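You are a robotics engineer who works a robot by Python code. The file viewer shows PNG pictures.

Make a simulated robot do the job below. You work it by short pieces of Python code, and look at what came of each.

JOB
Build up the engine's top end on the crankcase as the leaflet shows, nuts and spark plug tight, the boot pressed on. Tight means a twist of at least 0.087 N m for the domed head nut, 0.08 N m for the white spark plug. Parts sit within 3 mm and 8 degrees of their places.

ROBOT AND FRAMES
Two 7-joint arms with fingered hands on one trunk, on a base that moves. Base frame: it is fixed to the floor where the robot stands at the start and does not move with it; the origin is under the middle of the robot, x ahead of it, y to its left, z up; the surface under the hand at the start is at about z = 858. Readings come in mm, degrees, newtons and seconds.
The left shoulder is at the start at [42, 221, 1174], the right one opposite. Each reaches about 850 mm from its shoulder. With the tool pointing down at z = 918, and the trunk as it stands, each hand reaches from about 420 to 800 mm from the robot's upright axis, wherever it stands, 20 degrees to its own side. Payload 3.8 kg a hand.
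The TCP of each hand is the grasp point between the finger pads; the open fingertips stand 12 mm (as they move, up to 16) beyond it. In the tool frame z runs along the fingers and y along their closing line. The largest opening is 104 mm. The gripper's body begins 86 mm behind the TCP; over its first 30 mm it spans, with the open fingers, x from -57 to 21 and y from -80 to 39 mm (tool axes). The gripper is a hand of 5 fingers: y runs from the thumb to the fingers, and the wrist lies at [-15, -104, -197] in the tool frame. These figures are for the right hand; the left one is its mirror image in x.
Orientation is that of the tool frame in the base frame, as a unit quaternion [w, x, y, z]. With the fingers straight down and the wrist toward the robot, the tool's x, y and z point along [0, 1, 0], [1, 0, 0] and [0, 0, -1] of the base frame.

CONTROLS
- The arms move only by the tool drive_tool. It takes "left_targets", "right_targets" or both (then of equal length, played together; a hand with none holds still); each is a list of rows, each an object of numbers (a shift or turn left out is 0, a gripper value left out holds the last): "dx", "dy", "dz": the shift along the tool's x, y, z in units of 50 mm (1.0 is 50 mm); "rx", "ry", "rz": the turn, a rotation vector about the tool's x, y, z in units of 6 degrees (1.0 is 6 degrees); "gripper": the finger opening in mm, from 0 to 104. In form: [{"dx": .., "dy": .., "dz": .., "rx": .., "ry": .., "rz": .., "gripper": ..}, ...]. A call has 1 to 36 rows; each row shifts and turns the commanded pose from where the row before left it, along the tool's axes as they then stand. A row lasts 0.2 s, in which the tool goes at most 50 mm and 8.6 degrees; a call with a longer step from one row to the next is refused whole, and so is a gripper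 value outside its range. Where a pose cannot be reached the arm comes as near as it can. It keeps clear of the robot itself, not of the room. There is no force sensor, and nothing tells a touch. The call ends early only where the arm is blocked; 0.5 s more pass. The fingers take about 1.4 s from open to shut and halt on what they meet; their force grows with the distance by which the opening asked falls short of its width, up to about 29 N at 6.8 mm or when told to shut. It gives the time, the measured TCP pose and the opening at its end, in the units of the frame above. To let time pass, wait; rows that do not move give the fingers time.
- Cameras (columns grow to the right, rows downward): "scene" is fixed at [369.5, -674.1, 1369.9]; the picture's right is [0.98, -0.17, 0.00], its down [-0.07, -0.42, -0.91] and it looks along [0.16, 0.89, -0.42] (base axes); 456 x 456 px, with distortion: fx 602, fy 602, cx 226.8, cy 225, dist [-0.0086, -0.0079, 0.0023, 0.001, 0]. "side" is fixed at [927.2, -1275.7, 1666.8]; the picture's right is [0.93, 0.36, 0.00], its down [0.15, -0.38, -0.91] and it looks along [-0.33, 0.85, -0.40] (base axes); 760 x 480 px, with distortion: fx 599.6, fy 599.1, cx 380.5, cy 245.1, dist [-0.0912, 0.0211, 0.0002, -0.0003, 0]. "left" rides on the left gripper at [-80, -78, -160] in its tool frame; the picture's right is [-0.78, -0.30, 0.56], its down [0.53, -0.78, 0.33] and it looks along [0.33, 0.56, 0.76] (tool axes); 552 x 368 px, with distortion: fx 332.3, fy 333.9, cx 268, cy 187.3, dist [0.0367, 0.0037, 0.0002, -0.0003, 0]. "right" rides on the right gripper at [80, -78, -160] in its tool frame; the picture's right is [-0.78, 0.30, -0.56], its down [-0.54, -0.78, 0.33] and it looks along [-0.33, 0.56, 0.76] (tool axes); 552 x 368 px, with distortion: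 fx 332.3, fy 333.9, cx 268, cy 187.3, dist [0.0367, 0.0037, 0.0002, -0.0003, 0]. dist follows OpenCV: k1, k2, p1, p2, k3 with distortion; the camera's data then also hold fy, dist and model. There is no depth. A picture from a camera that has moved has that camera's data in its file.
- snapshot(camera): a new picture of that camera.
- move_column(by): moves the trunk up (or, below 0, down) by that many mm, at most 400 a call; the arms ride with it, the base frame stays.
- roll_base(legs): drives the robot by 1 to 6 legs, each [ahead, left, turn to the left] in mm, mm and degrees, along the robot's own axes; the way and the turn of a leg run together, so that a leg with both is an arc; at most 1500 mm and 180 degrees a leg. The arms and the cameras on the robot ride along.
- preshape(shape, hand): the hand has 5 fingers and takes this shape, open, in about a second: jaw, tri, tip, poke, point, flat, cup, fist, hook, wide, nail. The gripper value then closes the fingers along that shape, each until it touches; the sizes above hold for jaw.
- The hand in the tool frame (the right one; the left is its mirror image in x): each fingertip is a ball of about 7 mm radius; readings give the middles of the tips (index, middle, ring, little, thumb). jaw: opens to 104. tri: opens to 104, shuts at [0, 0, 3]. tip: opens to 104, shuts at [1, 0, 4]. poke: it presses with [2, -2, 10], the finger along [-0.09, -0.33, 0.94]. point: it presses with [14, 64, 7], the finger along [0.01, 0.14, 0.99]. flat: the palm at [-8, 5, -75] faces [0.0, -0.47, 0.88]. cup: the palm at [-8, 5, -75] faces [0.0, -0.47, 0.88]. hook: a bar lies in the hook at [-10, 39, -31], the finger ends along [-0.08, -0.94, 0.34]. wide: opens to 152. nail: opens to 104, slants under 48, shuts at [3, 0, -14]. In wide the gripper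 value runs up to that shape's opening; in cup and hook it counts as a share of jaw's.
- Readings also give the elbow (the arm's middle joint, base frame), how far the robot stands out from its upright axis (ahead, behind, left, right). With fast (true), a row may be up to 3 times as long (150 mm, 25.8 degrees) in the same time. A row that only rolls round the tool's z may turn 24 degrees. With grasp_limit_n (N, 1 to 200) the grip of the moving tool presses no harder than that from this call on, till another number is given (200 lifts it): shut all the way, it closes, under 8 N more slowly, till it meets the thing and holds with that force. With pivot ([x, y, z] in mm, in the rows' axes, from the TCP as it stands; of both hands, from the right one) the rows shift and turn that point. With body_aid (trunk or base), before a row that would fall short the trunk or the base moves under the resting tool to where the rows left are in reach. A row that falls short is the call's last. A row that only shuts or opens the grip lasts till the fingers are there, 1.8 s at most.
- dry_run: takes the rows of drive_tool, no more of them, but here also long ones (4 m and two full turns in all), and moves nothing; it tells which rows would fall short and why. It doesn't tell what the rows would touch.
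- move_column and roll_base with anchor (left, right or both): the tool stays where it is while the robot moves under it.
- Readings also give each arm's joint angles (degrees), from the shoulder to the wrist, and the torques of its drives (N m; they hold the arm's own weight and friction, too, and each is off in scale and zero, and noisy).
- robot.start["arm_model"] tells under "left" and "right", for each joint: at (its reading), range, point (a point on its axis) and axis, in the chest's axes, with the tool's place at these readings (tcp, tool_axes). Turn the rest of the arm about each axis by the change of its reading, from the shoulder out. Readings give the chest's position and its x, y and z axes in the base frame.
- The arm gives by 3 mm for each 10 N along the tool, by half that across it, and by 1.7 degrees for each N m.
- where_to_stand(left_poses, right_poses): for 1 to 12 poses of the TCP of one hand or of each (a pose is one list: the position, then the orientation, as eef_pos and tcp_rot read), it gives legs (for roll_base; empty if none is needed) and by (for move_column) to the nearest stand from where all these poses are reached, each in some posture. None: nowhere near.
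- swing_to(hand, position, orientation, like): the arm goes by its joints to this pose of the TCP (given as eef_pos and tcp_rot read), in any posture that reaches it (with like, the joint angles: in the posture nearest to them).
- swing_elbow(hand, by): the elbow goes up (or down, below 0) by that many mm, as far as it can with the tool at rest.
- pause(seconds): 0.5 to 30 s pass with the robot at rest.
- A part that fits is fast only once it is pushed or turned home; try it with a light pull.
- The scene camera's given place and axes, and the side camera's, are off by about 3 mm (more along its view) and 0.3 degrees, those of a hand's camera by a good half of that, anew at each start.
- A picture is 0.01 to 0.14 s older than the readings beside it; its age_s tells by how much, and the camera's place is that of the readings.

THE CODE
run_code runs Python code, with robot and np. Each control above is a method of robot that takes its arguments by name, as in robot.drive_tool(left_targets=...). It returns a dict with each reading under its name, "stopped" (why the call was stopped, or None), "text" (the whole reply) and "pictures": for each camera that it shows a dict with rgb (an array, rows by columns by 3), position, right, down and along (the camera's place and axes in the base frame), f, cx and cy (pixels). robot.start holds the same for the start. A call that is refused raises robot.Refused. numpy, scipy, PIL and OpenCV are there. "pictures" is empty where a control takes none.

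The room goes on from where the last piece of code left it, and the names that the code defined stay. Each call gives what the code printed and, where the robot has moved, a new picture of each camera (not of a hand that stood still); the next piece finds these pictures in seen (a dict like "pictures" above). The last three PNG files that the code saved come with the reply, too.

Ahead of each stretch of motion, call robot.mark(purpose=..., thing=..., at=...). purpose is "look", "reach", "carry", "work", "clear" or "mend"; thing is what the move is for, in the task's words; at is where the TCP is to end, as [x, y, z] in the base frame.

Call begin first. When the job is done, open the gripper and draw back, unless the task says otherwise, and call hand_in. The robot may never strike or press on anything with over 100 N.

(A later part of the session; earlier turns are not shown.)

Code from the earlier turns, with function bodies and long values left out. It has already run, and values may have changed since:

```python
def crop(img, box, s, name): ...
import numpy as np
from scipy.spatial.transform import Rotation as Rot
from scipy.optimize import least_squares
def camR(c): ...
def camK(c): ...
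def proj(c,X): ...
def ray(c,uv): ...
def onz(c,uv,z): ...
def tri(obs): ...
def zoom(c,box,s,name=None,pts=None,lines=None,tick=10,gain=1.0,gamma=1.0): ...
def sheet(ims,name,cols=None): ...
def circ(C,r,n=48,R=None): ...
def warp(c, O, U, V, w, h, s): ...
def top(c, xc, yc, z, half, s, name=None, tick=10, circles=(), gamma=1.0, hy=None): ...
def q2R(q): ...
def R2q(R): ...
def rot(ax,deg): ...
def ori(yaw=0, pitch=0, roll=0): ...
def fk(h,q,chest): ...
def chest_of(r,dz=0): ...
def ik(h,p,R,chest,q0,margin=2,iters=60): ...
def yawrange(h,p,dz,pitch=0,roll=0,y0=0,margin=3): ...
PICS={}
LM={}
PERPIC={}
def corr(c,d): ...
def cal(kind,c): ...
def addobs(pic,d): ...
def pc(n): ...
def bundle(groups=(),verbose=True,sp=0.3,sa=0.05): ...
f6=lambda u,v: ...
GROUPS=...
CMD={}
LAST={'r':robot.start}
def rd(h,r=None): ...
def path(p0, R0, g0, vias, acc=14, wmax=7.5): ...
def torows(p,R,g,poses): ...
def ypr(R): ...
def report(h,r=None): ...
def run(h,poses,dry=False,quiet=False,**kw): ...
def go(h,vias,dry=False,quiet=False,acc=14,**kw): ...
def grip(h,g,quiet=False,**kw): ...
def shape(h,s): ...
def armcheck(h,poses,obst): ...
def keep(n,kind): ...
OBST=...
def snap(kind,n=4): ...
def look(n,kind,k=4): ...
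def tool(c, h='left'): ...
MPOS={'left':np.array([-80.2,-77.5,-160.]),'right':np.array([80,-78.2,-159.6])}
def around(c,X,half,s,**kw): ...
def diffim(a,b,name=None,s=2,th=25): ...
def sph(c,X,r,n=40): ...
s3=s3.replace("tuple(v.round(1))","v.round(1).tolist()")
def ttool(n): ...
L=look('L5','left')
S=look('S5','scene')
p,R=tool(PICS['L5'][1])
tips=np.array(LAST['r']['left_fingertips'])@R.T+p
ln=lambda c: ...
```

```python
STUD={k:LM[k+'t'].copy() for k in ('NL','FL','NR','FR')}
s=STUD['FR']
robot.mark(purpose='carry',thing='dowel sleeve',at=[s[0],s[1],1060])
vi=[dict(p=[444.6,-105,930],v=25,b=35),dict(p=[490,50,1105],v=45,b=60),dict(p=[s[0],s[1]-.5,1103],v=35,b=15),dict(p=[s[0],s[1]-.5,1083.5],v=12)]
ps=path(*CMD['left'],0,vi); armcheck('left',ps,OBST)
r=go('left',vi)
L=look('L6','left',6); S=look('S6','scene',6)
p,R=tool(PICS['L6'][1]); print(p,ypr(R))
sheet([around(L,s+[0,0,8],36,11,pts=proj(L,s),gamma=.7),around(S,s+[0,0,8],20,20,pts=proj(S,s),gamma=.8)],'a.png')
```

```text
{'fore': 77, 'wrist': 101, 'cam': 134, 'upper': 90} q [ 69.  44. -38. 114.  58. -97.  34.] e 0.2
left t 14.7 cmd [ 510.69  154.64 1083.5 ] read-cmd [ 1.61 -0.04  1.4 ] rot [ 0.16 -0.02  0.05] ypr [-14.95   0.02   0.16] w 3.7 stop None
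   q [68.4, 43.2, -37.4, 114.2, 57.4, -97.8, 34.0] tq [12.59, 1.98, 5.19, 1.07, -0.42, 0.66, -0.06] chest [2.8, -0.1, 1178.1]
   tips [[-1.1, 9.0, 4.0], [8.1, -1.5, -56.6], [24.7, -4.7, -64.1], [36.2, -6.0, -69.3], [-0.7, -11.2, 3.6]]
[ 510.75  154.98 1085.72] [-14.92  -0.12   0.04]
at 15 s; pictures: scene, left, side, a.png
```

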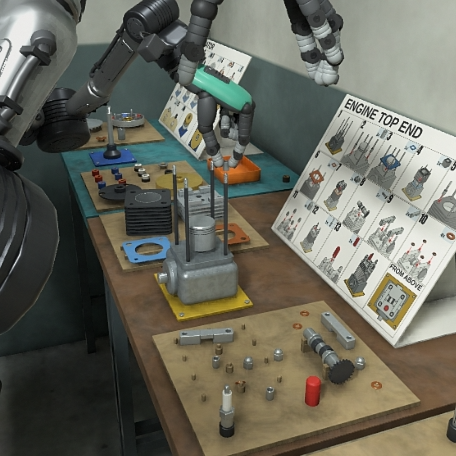

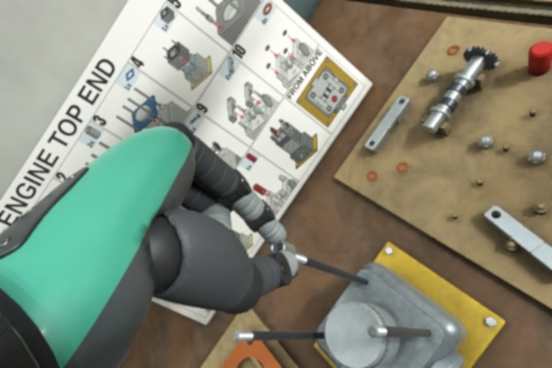

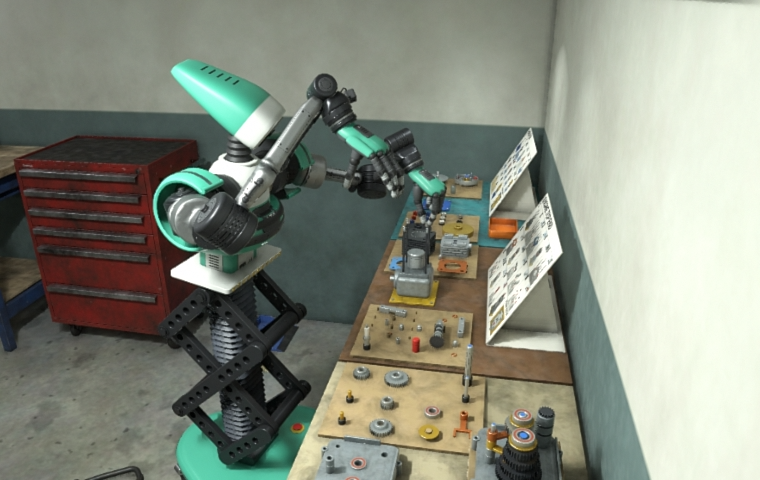

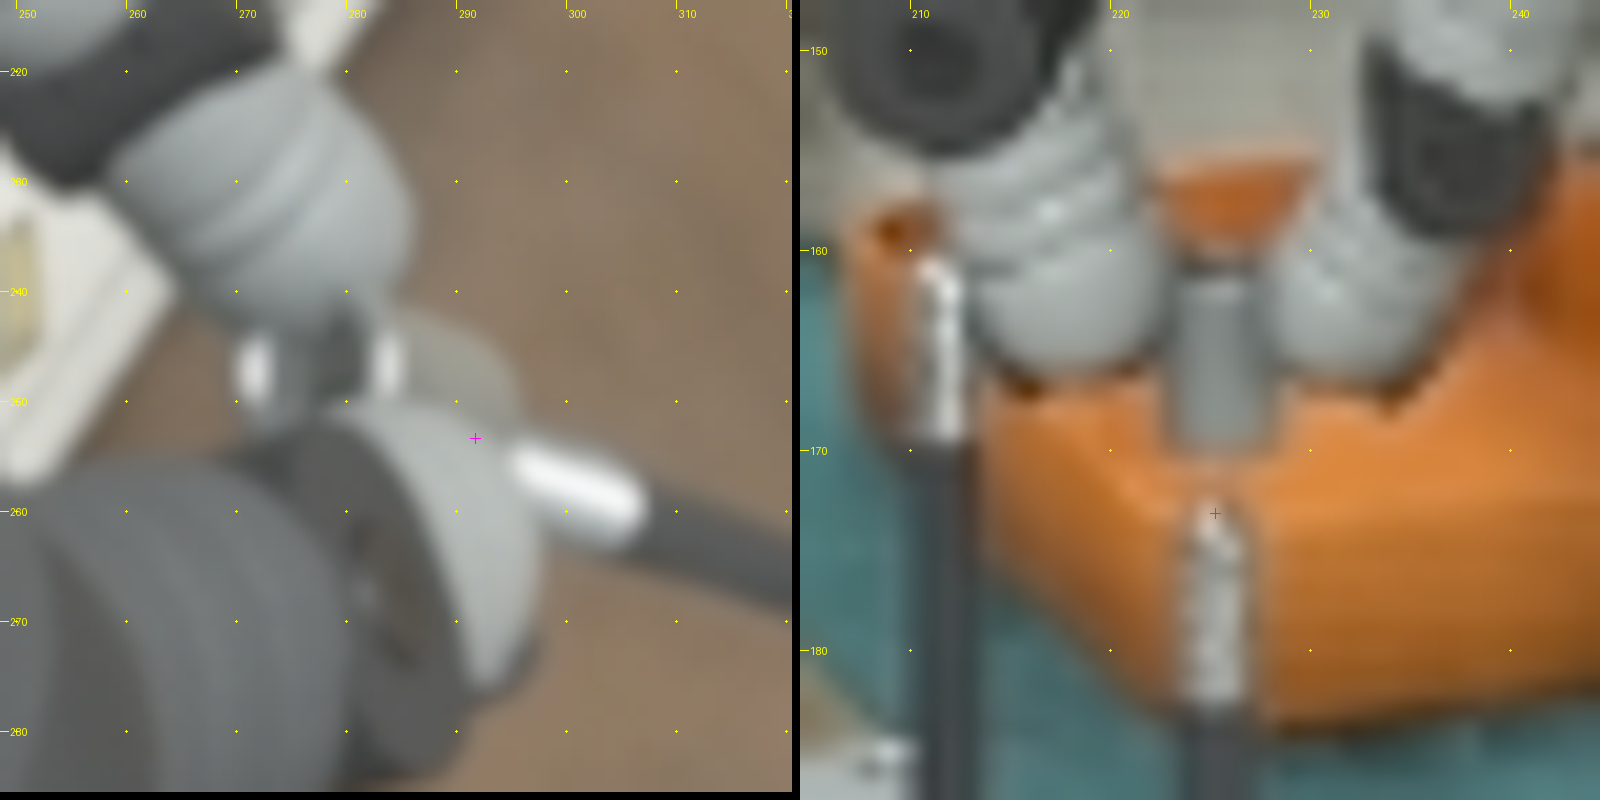

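```python
src5 = r'''
from scipy.ndimage import map_coordinates, gaussian_filter1d
def findedge(c,uv,nrm,search=2.0,pol=0,chan=None):
    img=c['rgb'].astype(np.float32); t=np.arange(-search-1.5,search+1.51,0.1); tg=np.c_[-nrm[:,1],nrm[:,0]]
    if chan is not None: img=(img@np.array(chan,np.float32))[...,None]
    prof=0
    for a in (-.6,0,.6):
        Q=uv[:,None,:]+t[None,:,None]*nrm[:,None,:]+a*tg[:,None,:]
        prof=prof+np.stack([map_coordinates(img[...,k],[Q[...,1],Q[...,0]],order=3,mode='nearest') for k in range(img.shape[2])],-1)/3
    g=gaussian_filter1d(prof,3,axis=1,order=1)*10
    m=np.sqrt((g**2).mean(2))
    if pol: m=m*(np.sign(g.sum(2))==pol)
    ok=np.abs(t)<=search; pk=np.zeros_like(m,bool); pk[:,1:-1]=(m[:,1:-1]>=m[:,:-2])&(m[:,1:-1]>m[:,2:])
    sc=np.where(pk&ok,m*np.exp(-(t/search)**2),0); i=sc.argmax(1); n=np.arange(len(uv))
    ins=(uv[:,0]>2)&(uv[:,1]>2)&(uv[:,0]<img.shape[1]-3)&(uv[:,1]<img.shape[0]-3)
    return t[i],np.where((sc[n,i]>0)&ins,m[n,i],0)
def efit(model,x0,prior,search=(2.5,1.5,1.0),minstr=3,verbose=True):
    # model(x) -> list of (camera, Nx3 points[, options])
    x0=np.array(x0,float); x=x0.copy(); prior=np.array(prior,float)
    for sr in search:
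        T=[]
        for it in model(x):
            c,X=it[:2]; o=it[2] if len(it)>2 else {}
            uv=proj(c,X); tg=np.gradient(uv,axis=0); sp=np.linalg.norm(tg,axis=1); tg/=sp[:,None]; n=np.c_[-tg[:,1],tg[:,0]]
            d,st=findedge(c,uv,n,sr,o.get('pol',0),o.get('chan')); w=np.clip((st-minstr)/8,0,1)*np.sqrt(np.minimum(sp/2.5,1))*o.get('w',1)
            T.append((uv+d[:,None]*n,n,w))
        def res(x):
            return np.concatenate([((proj(it[0],it[1])-q)*n).sum(1)*w/0.25 for it,(q,n,w) in zip(model(x),T)]+[(x-x0)/prior])
        s=least_squares(res,x,loss='soft_l1',f_scale=1.0); x=s.x
    sd=np.sqrt(np.diag(np.linalg.inv(s.jac.T@s.jac)))
    if verbose: print('fit',x,'sd',sd,'rms %.2f'%(0.25*np.sqrt((s.fun[:-len(x)]**2).mean())))
    return x,T
def sil(c,A,B,r,side,n=12,t0=0,t1=1):
    A=np.array(A,float);B=np.array(B,float); a=(B-A)/np.linalg.norm(B-A); v=c['position']-A; v-=a*(v@a); D=np.linalg.norm(v); v/=D
    e=np.cross(a,v)*side; s=r/D; o=r*(e*np.sqrt(1-s*s)+v*s)
    return A+o+np.linspace(t0,t1,n)[:,None]*(B-A)
def arc(c,C,r,a0,a1,n=12,ax=(0,0,1.)):
    # angles from the direction that faces the camera
    a=np.array(ax,float); a/=np.linalg.norm(a); v=c['position']-C; v-=a*(v@a); v/=np.linalg.norm(v); e=np.cross(a,v)
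    t=np.radians(np.linspace(a0,a1,n))[:,None]; return C+r*(np.cos(t)*v+np.sin(t)*e)
def show(c,model,x,T,X,half,s,match=None,**kw):
    its=model(x); sel=[i for i,it in enumerate(its) if it[0]['rgb'] is c['rgb']]
    im=around(c,X,half,s,lines=[proj(its[i][0],its[i][1]) for i in sel],**kw)
    return im
def shifted(c,d,rv=(0,0,0)):
    o=dict(c); o['position']=c['position']+np.array(d); R=camR(c)@Rot.from_rotvec(np.radians(rv)).as_matrix().T
    o['right'],o['down'],o['along']=R; return o
'''
open('lib5.py','w').write(src5); exec(src5)
zoom(L,(225,140,552,368),4.5,'a.png',pts=proj(L,[LM[k] for k in ('NRt','FLt','FRb','NRb','scrFR','scrNR','w1','w2','c2a','c1b','bFL')]))
```

```text
at 15 s; pictures: a.png
```

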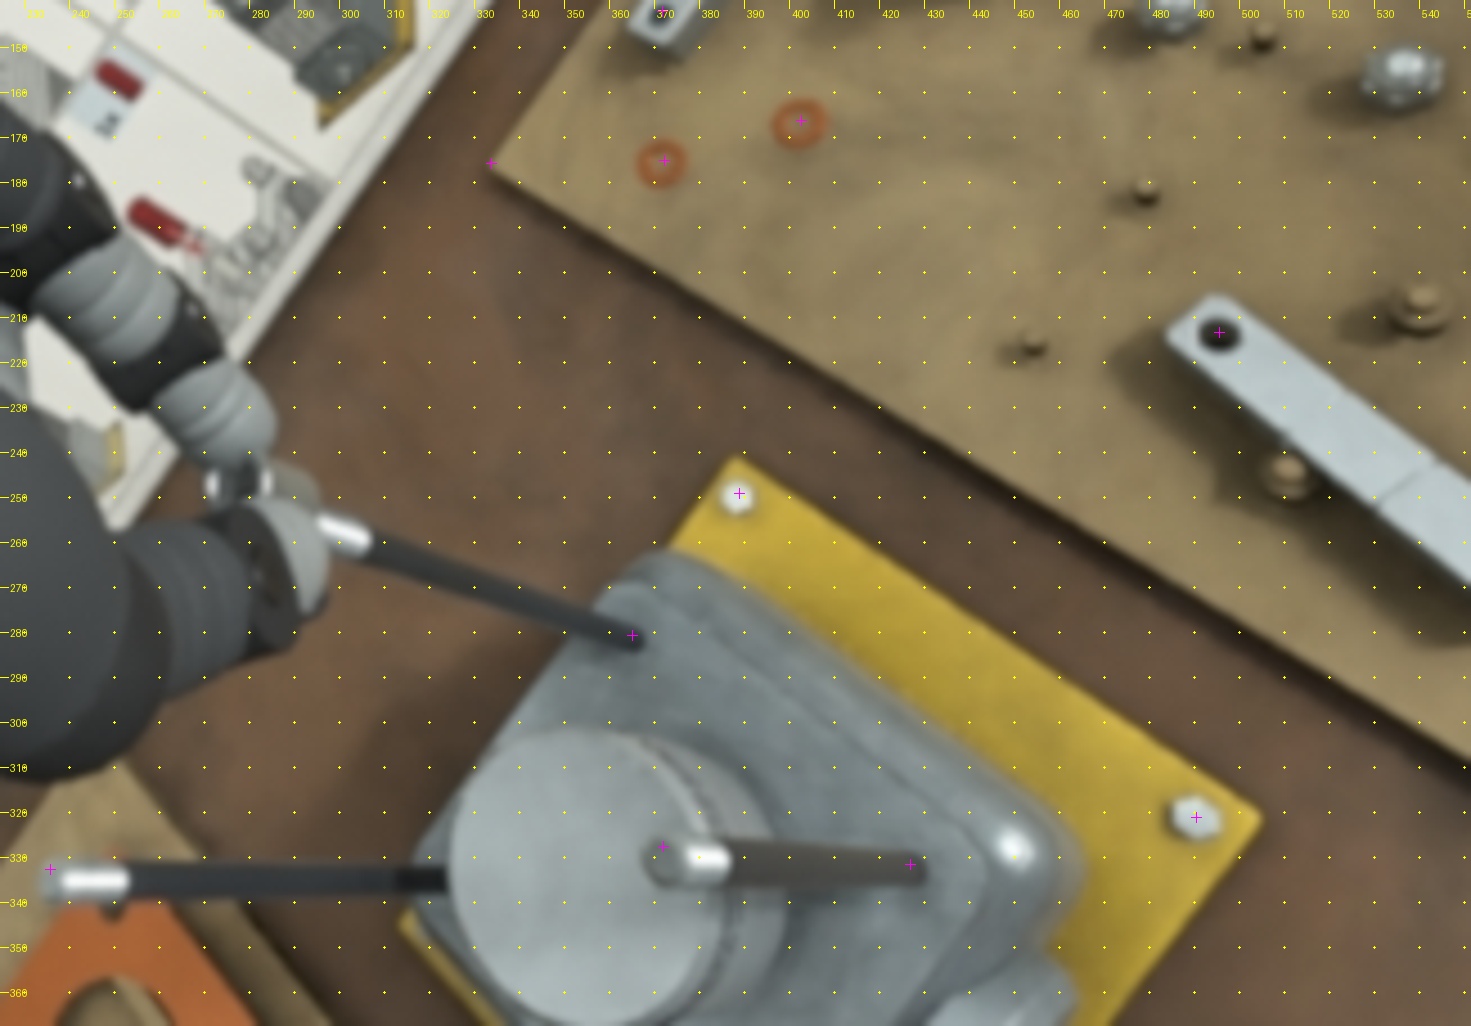

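```python
addobs('L6',dict(w1=(371.6,175.7),w2=(402.4,166.9),bFL=(332.8,176.7),scrFR=(388.6,249.8),scrNR=(490.3,321.2),c1b=(495.6,213.8),FRb=(364.6,281.2),NRb=(427,333),NRt=(371.8,329.8),FLt=(236.3,334.6)))
bundle(GROUPS)
print(ttool('L6')[0]); 
for k in ('NL','FL','NR','FR'): print(k,LM[k+'t'],LM[k+'b'])
SG={'NL':(-1,1),'FL':(1,1),'NR':(-1,-1),'FR':(1,-1)}
def studs(e): return {k:np.r_[e[:2]+(rot('z',e[2])@[a*e[3]/2,b*e[3]/2,0])[:2]] for k,(a,b) in SG.items()}
cS,cL0,cL6=pc('S6'),pc('L0'),pc('L6')
def model(x):
    st_=studs(x); r=x[4]; a=shifted(cL0,x[5:8]); b=shifted(cL6,x[8:11]); o=[]
    for c,ks in ((cS,dict(NL=(935,1043),NR=(935,1043),FR=(935,1043),FL=(985,1043))),(a,dict(NL=(945,1030),NR=(945,1035),FR=(945,1035),FL=(945,1035))),(b,dict(FR=(940,1040),NR=(945,1035),FL=(960,1040)))):
        for k,(z0,z1) in ks.items():
            for sd in (1,-1): o.append((c,sil(c,[*st_[k],z0],[*st_[k],z1],r,sd,20)))
    return o
ctr=np.mean([LM[k+'t'] for k in SG],0)
x,T=efit(model,[ctr[0],ctr[1],10.8,62,3,0,0,0,0,0,0],[2,2,1,.5,.5]+[.5]*6)
ENG=x[:4].copy(); print(studs(x))
```

```text
scene [ 0.25 -0.16 -1.5  -0.16  0.16  0.21]
side [ 2.28 -0.01  0.77 -0.05 -0.17 -0.04]
left [ 0.34  1.71  0.04 -0.12 -0.06 -0.1 ]
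right [ 0.71 -0.33 -0.61 -0.    0.01 -0.06]
S0 rms 0.21  [('pist', [-1.0, 0.2])]
D0 rms 0.14  []
L0 rms 0.22 [ 0.35  0.86 -0.1  -0.05  0.03 -0.01] [('bFL', [-0.7, -0.4])]
R0 rms 0.21 [ 0.23 -0.11 -0.07 -0.    0.   -0.02] [('bNR', [-0.8, -0.1])]
L1 rms 0.08 [-0.47  0.5   0.21  0.02  0.02 -0.  ] []
L2 rms 0.14 [ 0.14 -0.4  -0.41 -0.03  0.01  0.02] []
L3 rms 0.15 [ 0.18  0.19  0.27  0.02 -0.04  0.01] []
L6 rms 0.15 [-0.09 -0.58  0.02 -0.01 -0.05 -0.05] []
[ 511.12  154.53 1085.89]
NL [ 438.47  204.67 1064.22] [437.95 204.63 928.85]
FL [ 499.02  216.01 1064.19] [499.18 216.03 928.87]
NR [ 449.75  144.16 1064.33] [449.49 144.2  928.86]
FR [ 510.52  155.51 1064.25] [510.63 155.56 928.87]
fit [474.39 180.22  10.74  62.12   2.66  -0.59   0.3    0.     0.1   -0.4    0.  ] sd [0.07 0.47 0.03 0.1  0.02 0.15 0.49 0.5  0.13 0.44 0.5 ] rms 0.26
{'NL': array([438.09, 204.95]), 'FL': array([499.12, 216.52]), 'NR': array([449.67, 143.92]), 'FR': array([510.7, 155.5])}
at 15 s; pictures: none, as the robot has not moved
```

```python
ST=studs(ENG); ZT=1064.3
cL=shifted(cL6,x[8:11])
def dmodel(x):
    B=x[:3]; a=np.array([np.tan(np.radians(x[3])),np.tan(np.radians(x[4])),1.]); a/=np.linalg.norm(a); Tt=B+a*x[6]; r=x[5]
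    return [(cS,sil(cS,B,Tt,r,1,6,0.05,0.35)),(cS,sil(cS,B,Tt,r,-1,6,0.05,0.35)),(cS,arc(cS,B,r,-55,55,8,a)),(cS,arc(cS,Tt,r,160,200,4,a)),
            (cL,sil(cL,B,Tt,r,1,8,0.0,0.7)),(cL,arc(cL,B,r,10,90,10,a)),(cL,arc(cL,Tt,r,170,215,6,a))]
xd,T=efit(dmodel,[*ST['FR'],1071,0,0,5,14],[2,2,2,6,6,.2,1])
print(xd[:2]-ST['FR'])
sheet([show(cL,dmodel,xd,T,xd[:3],24,16,pts=proj(cL,[[*ST['FR'],ZT],xd[:3]])),show(cS,dmodel,xd,T,xd[:3],14,27,pts=proj(cS,[[*ST['FR'],ZT],xd[:3]]))],'a.png')
```

```text
fit [ 510.8   155.75 1070.12    0.13   -2.17    4.86   13.79] sd [0.31 0.46 0.3  4.41 3.26 0.19 0.47] rms 0.11
[0.11 0.26]
at 15 s; pictures: a.png
```

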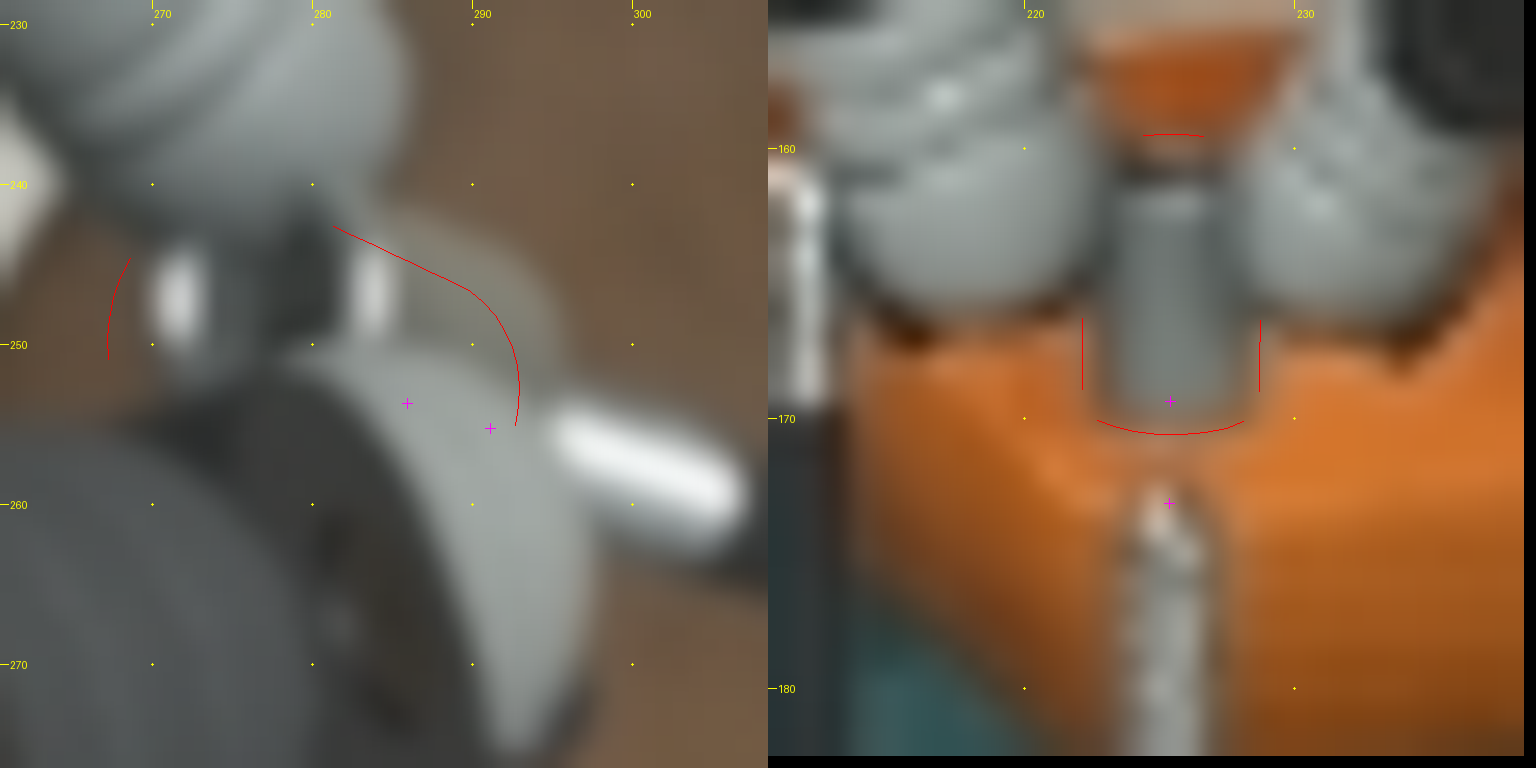

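```python
X,rr=tri([(cL,(277.3,247.1)),(cS,(225.5,160.8))]); print(X,rr)
xd,T=efit(dmodel,[X[0],X[1],X[2]-14,0,0,5,14],[2,2,2,6,6,.2,1],search=(2,1.5,1))
print(xd[:2]-ST['FR'])
def dshow(x):
    B=x[:3]; a=np.array([np.tan(np.radians(x[3])),np.tan(np.radians(x[4])),1.]); a/=np.linalg.norm(a); Tt=B+a*x[6]
    return dmodel(x)+[(c,arc(c,Tt,r,0,360,30,a)) for c in (cL,) for r in (x[5],3.3)]
sheet([show(cL,dshow,xd,T,xd[:3],22,14,pts=proj(cL,[[*ST['FR'],ZT],xd[:3]])),show(cS,dshow,xd,T,xd[:3],12,25,pts=proj(cS,[[*ST['FR'],ZT],xd[:3]]))],'a.png')
```

```text
[ 510.07  153.1  1084.16] [-0.09 -0.08 -0.26  0.17]
fit [ 510.2   153.27 1070.29    6.67    4.08    4.87   11.87] sd [0.25 0.23 0.27 3.21 1.83 0.16 0.35] rms 0.10
[-0.5  -2.23]
at 15 s; pictures: a.png
```

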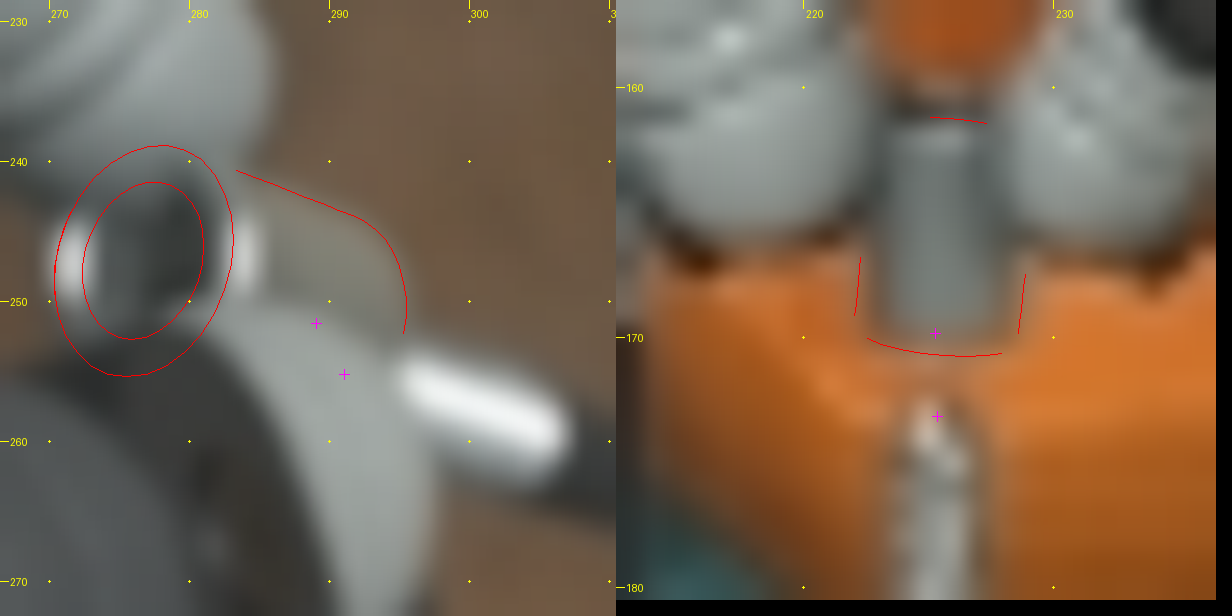

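```python
def nudge(h,d,v=4,**kw): return go(h,[dict(p=CMD[h][0]+np.array(d,float),v=v)],**kw)
r=nudge('left',[0.3,2.25,-4.0])
def lockcam(c,vis,r=2.66,extra=None):
    # shift the hand camera so that the studs' outlines fit
    def m(x):
        b=shifted(c,x[:3],x[3:6]); return [(b,sil(b,[*ST[k],z0],[*ST[k],z1],r,sd,20)) for k,(z0,z1) in vis.items() for sd in (1,-1)]+(extra(b) if extra else [])
    x,T=efit(m,np.zeros(6),[.8,.8,.8,.04,.04,.04],search=(3,2,1)); return shifted(c,x[:3],x[3:6])
cL=lockcam(look('L7','left',6),dict(FR=(940,1040),NR=(945,1035),FL=(960,1040))); cS=look('S7','scene',6)
def dmodel(x):
    B=x[:3]; a=np.array([np.tan(np.radians(x[3])),np.tan(np.radians(x[4])),1.]); a/=np.linalg.norm(a); Tt=B+a*x[6]; r=x[5]
    return [(cS,sil(cS,B,Tt,r,1,6,0.05,0.35)),(cS,sil(cS,B,Tt,r,-1,6,0.05,0.35)),(cS,arc(cS,B,r,-60,-35,4,a)),(cS,arc(cS,B,r,35,60,4,a)),
            (cL,sil(cL,B,Tt,r,1,8,0.0,0.7)),(cL,arc(cL,B,r,20,90,10,a)),(cL,arc(cL,Tt,r,170,215,6,a))]
xd,T=efit(dmodel,[*ST['FR'],1066.3,0,0,4.9,14],[2,2,1,4,4,.1,.3],search=(2,1.5,1))
print(xd[:2]-ST['FR'])
sheet([show(cL,dshow,xd,T,xd[:3],22,14,pts=proj(cL,[[*ST['FR'],ZT],xd[:3]])),show(cS,dshow,xd,T,xd[:3],12,25,pts=proj(cS,[[*ST['FR'],ZT],xd[:3]]))],'a.png')
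```

```text
left t 15.4 cmd [ 510.99  156.89 1079.5 ] read-cmd [-0.09  1.01  1.3 ] rot [ 0.16 -0.02  0.05] ypr [-14.95   0.02   0.16] w 3.7 stop None
   q [67.5, 43.8, -37.3, 114.6, 57.2, -97.1, 33.8] tq [12.57, 2.45, 5.42, 1.46, -0.26, 0.63, -0.05] chest [2.8, -0.2, 1178.1]
   tips [[-1.1, 9.0, 4.0], [8.1, -1.5, -56.6], [24.7, -4.7, -64.1], [36.2, -6.0, -69.3], [-0.7, -11.2, 3.6]]
fit [-0.39 -0.08 -0.    0.06  0.06  0.  ] sd [0.3  0.28 0.8  0.06 0.07 0.03] rms 0.20
fit [ 509.77  155.35 1065.39    1.01    0.8     4.9    14.  ] sd [0.28 0.19 0.42 3.39 2.26 0.09 0.3 ] rms 0.14
[-0.92 -0.15]
at 15 s; pictures: scene, left, side, a.png
```

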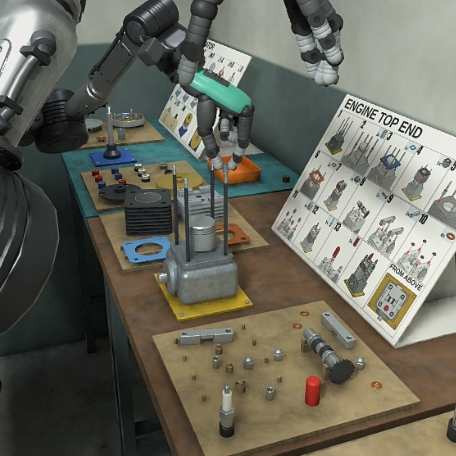

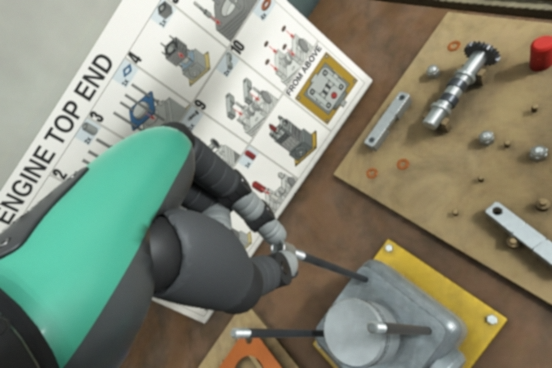

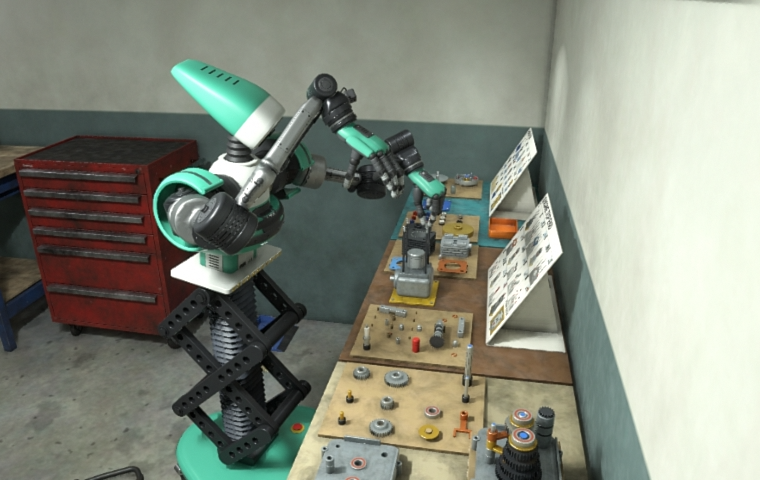

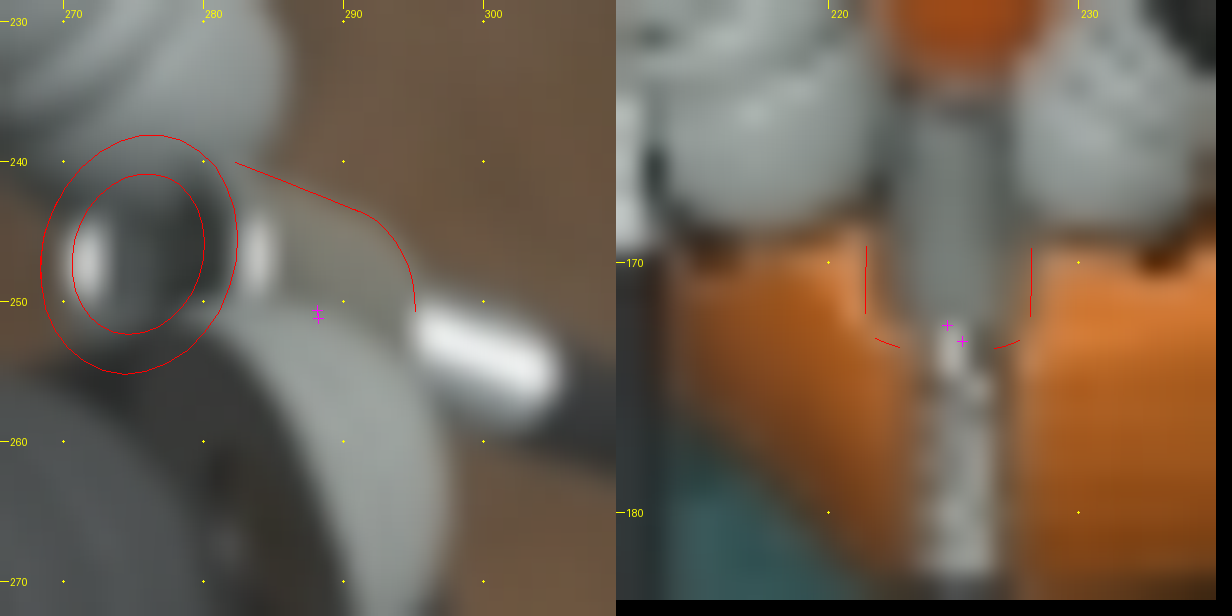

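```python
c0=CMD['left'][0]
r=go('left',[dict(p=c0+[0.7,0.1,-0.5],v=1.5,b=.5),dict(p=c0+[0.7,0.1,-12],v=2.5)])
cL=look('L8','left',4); cS=look('S8','scene',4)
sheet([around(cL,[*ST['FR'],1060],26,12),around(cS,[*ST['FR'],1060],16,20)],'a.png')
```

```text
left t 17.0 cmd [ 511.69  156.99 1067.5 ] read-cmd [-0.19  0.71  1.3 ] rot [ 0.16 -0.02  0.05] ypr [-14.95   0.02   0.16] w 5.0 stop None
   q [65.8, 44.5, -37.5, 115.1, 56.4, -95.6, 33.7] tq [13.27, 2.25, 5.18, 1.18, -0.6, 0.4, -0.03] chest [2.5, -0.4, 1178.1]
   tips [[-1.1, 9.0, 4.0], [8.1, -1.5, -56.6], [24.7, -4.7, -64.1], [36.2, -6.0, -69.3], [-1.1, -9.8, 3.1]]
at 17 s; pictures: scene, left, side, a.png
```

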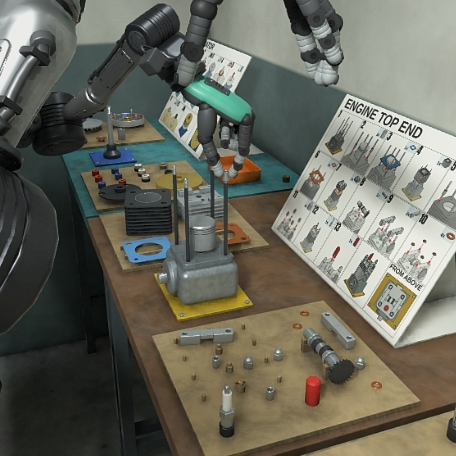

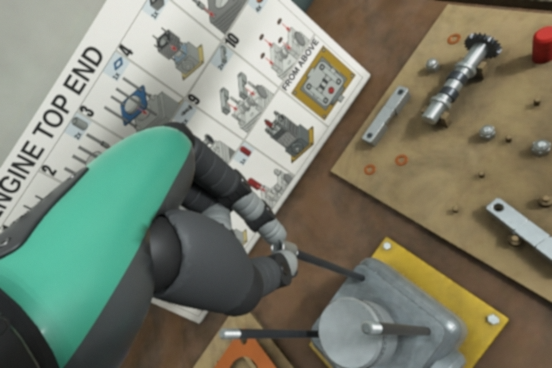

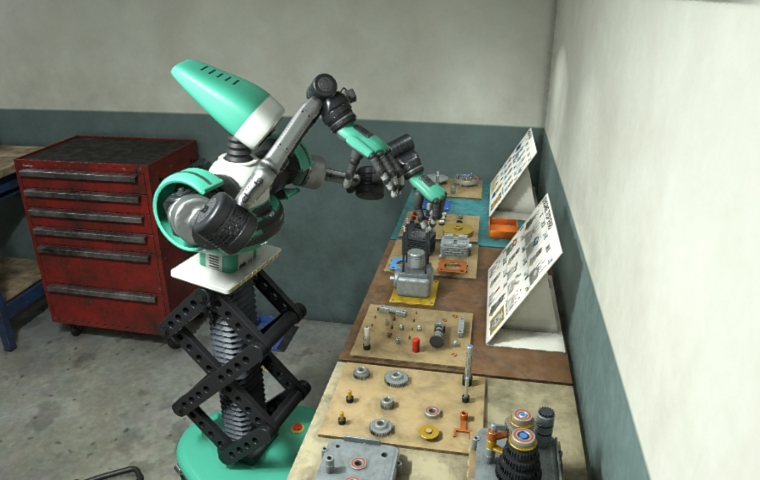

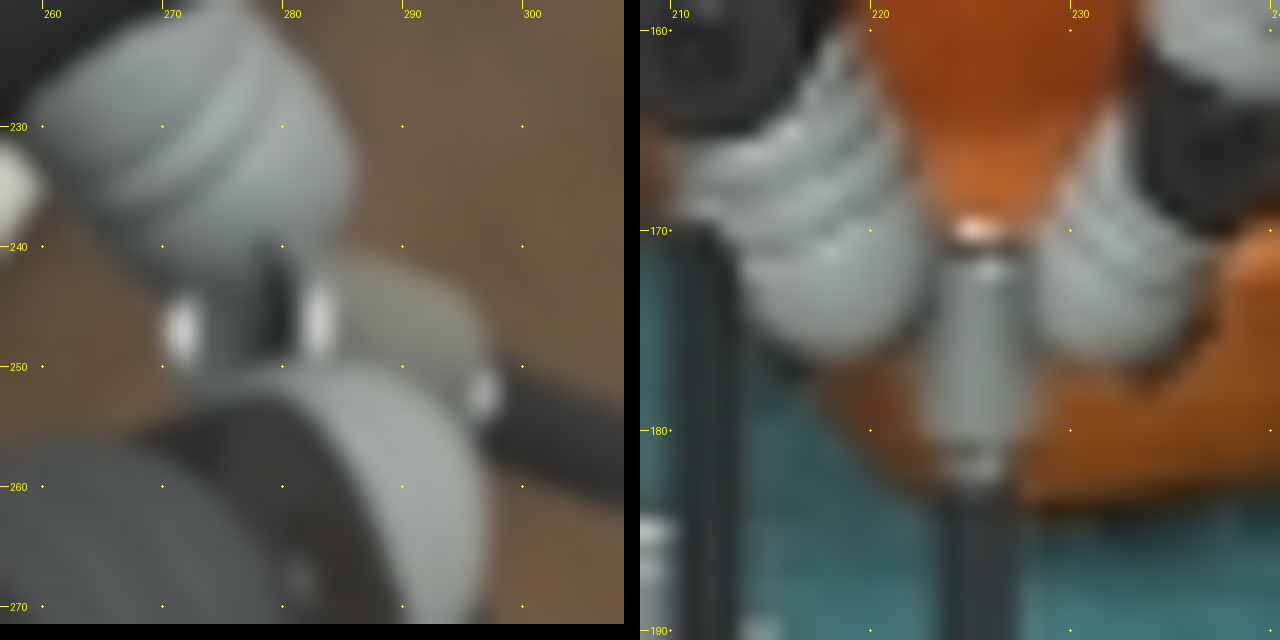

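```python
r=nudge('left',[-0.2,0,-24],v=10)
robot.mark(purpose='clear',thing='dowel sleeve',at=[511,157,1100])
r=grip('left',24)
cS=look('S9','scene',4); cL=look('L9','left',4)
sheet([zoom(cS,(160,150,260,275),6),zoom(cL,(240,190,420,330),5)],'a.png')
```

```text
left t 18.0 cmd [ 511.49  156.99 1043.5 ] read-cmd [-0.19  1.21  1.2 ] rot [ 0.16 -0.02  0.05] ypr [-14.95   0.02   0.16] w 5.1 stop None
   q [62.4, 45.5, -38.2, 116.3, 54.6, -92.8, 34.0] tq [12.29, 3.05, 5.45, 1.47, -0.59, 0.66, 0.0] chest [2.6, -0.2, 1178.1]
   tips [[-1.1, 9.0, 4.0], [8.1, -1.5, -56.6], [24.7, -4.7, -64.1], [36.2, -6.0, -69.3], [-0.3, -11.2, 2.5]]
left t 19.7 cmd [ 511.49  156.99 1043.5 ] read-cmd [0.31 1.51 1.7 ] rot [ 0.16 -0.02  0.05] ypr [-14.95   0.02   0.16] w 22.4 stop None
   q [62.4, 45.5, -38.3, 116.2, 54.5, -92.7, 34.0] tq [12.7, 2.34, 5.46, 1.58, -0.33, 0.56, -0.01] chest [2.8, -0.2, 1178.1]
   tips [[-0.1, 18.1, 4.5], [9.2, -4.6, -46.8], [25.1, -7.1, -54.7], [36.1, -8.0, -63.5], [-1.0, -19.5, 3.1]]
at 20 s; pictures: scene, left, side, a.png
```

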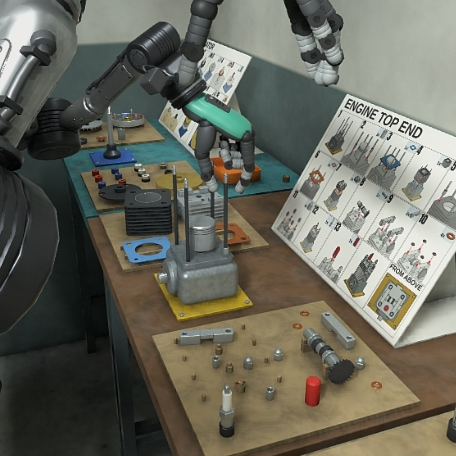

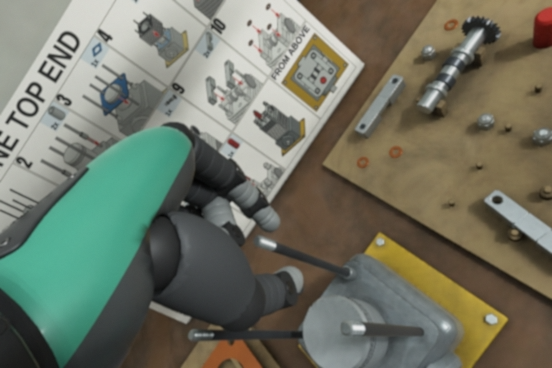

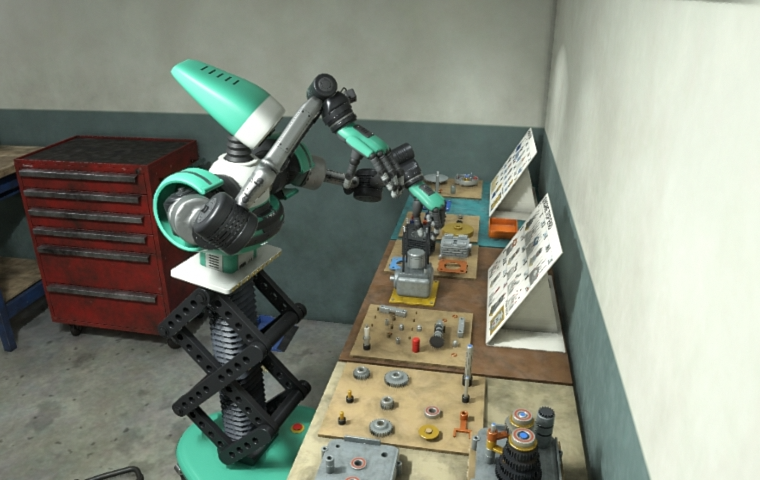

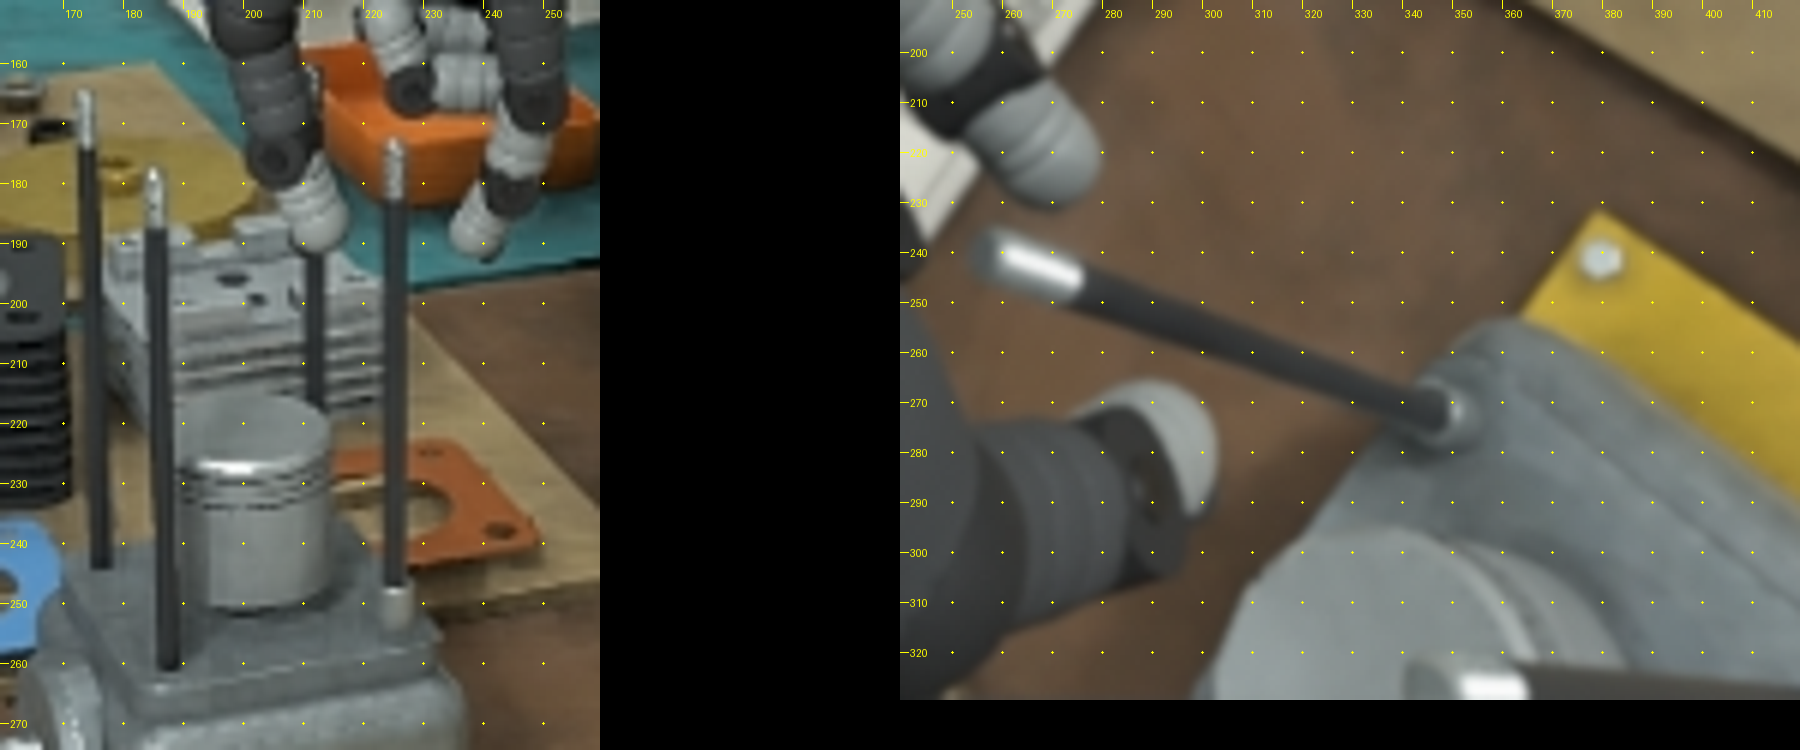

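```python
OFF=np.array([0.4,0.9,1.4])
def tipsat(n,h='left'):
    p,R=tool(PICS[n][1],h); return np.array(LAST['r'][h+'_fingertips'])@R.T+p
def checkgrip(n,X,rad=5,half=40,h='left',scene=True):
    cL=look('L'+n,h); cS=look('S'+n,'scene'); p,R=tool(PICS['L'+n][1],h); print('cam tcp',p,'minus cmd',p-CMD[h][0])
    tp=tipsat('L'+n,h); ln=lambda c:[proj(c,sph(c,t,7)) for t in tp[[0,4]]]+[(proj(c,circ(X,rad)),1)]
    ax=lambda c:[(proj(c,[p+R@[0,0,z] for z in (0,14)]),2)]
    sheet([around(cL,X,half,300/half,lines=ln(cL)+ax(cL),gamma=.7),around(cS,X,half*.62,300/half/.62,lines=ln(cS),gamma=.7)],'a.png'); return cL,cS
t=LM['dC']; g=np.r_[t[:2],872.7]-OFF
robot.mark(purpose='reach',thing='dowel sleeve',at=g.tolist())
c0=CMD['left'][0]
vi=[dict(p=[c0[0],c0[1],1095],v=25,b=20),dict(p=[515,70,1100],v=45,b=50),dict(p=[g[0],g[1],930],v=45,b=30),dict(p=g,v=14)]
armcheck('left',path(*CMD['left'],24,vi),OBST)
r=go('left',vi)
cL,cS=checkgrip('10',t)
```

```text
{'fore': 53, 'wrist': 74, 'cam': 82, 'upper': 80} q [ 63.   8. -70.  88.  26. -80.  55.] e 0.1
left t 23.5 cmd [ 522.23 -102.45  871.3 ] read-cmd [0.97 1.65 1.2 ] rot [ 0.16 -0.02  0.05] ypr [-14.95   0.02   0.16] w 22.5 stop None
   q [63.1, 8.7, -69.6, 88.5, 25.7, -79.9, 54.8] tq [14.18, -1.04, 5.45, 3.2, -0.49, 0.35, 0.0] chest [3.0, -0.3, 1177.6]
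   tips [[-0.1, 18.1, 4.5], [9.2, -4.6, -46.8], [25.1, -7.1, -54.7], [37.3, -7.9, -62.1], [-1.0, -19.5, 3.1]]
cam tcp [ 523.69 -100.97  873.05] minus cmd [1.46 1.48 1.75]
at 23 s; pictures: scene, left, side, a.png
```

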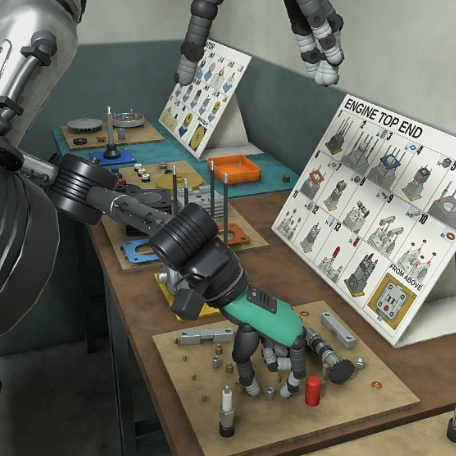

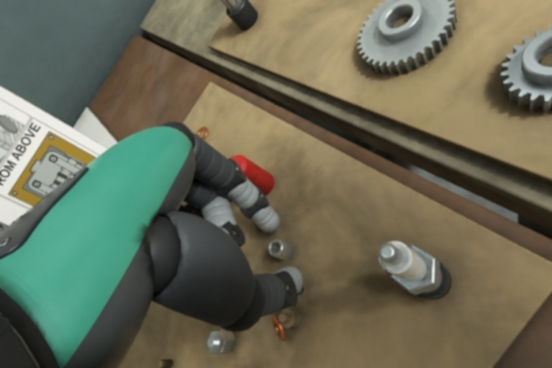

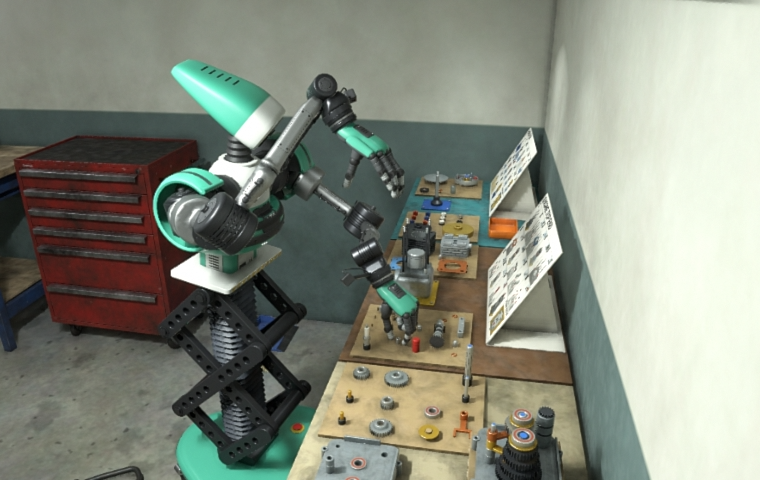

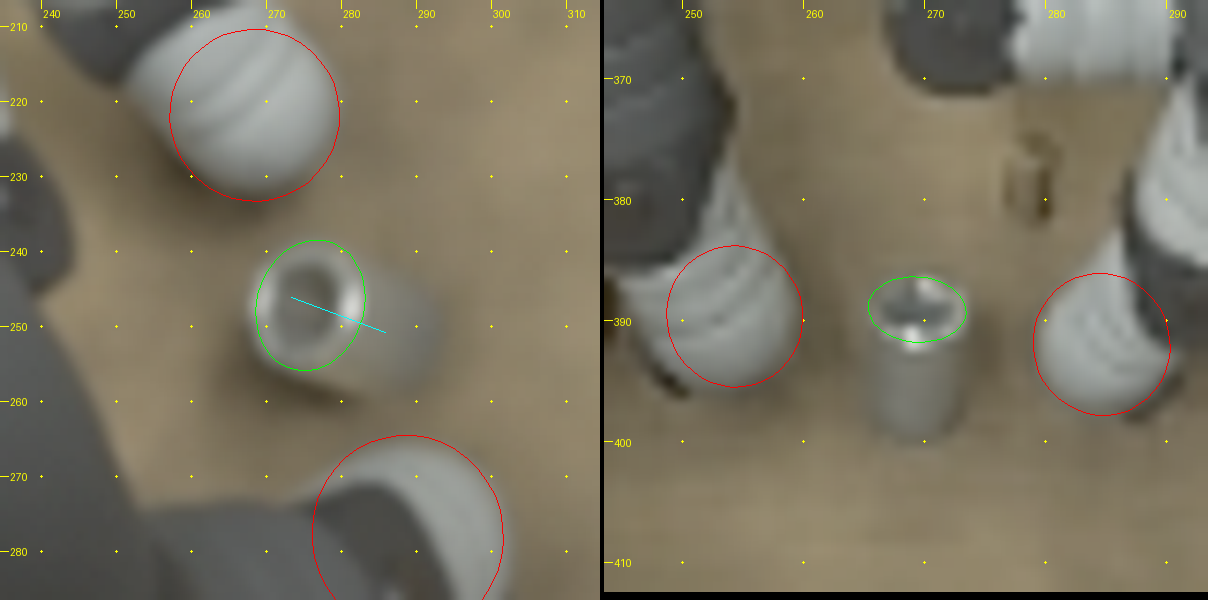

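```python
r=grip('left',0,grasp_limit_n=5)
s=ST['NL']; g=np.r_[s+[0.6,0.8],1080.5]
robot.mark(purpose='carry',thing='dowel sleeve',at=[s[0],s[1],1045])
c0=CMD['left'][0]
vi=[dict(p=[c0[0],c0[1],930],v=25,b=35),dict(p=[470,50,1105],v=45,b=60),dict(p=[g[0],g[1],1103],v=40,b=15),dict(p=g,v=12)]
armcheck('left',path(*CMD['left'],0,vi),OBST)
r=go('left',vi)
cL=look('L11','left',6); cS=look('S11','scene',6)
sheet([around(cL,[*s,1068],30,11,pts=proj(cL,[*s,ZT])),around(cS,[*s,1068],16,20,pts=proj(cS,[*s,ZT]))],'a.png')
```

```text
left t 25.0 cmd [ 522.23 -102.45  871.3 ] read-cmd [0.87 1.65 1.6 ] rot [ 0.16 -0.02  0.05] ypr [-14.95   0.02   0.16] w 1.1 stop None
   q [63.1, 8.7, -69.6, 88.6, 25.7, -79.9, 54.8] tq [14.14, -1.45, 5.23, 2.98, -0.47, 0.35, -0.02] chest [2.9, -0.3, 1177.6]
   tips [[-2.1, 10.1, 4.4], [8.7, -3.6, -52.5], [24.6, -7.7, -60.8], [35.8, -6.9, -66.0], [1.0, -11.1, 3.3]]
{'fore': 56, 'wrist': 83, 'cam': 93, 'upper': 80} q [ 54.  57. -22. 130.  66. -98.  35.] e 0.2
left t 28.8 cmd [ 438.69  205.75 1080.5 ] read-cmd [ 0.51 -0.45  2.  ] rot [ 0.16 -0.02  0.05] ypr [-14.95   0.02   0.16] w 1.1 stop None
   q [62.9, 64.7, -32.5, 129.7, 71.2, -90.7, 37.8] tq [9.35, 3.7, 5.21, 0.14, -0.44, 0.62, -0.04] chest [2.8, -0.2, 1178.1]
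   tips [[-2.1, 10.1, 4.4], [8.8, -2.7, -55.9], [24.7, -4.4, -63.6], [37.7, -7.3, -68.9], [-0.8, -10.7, 2.8]]
at 29 s; pictures: scene, left, side, a.png
```

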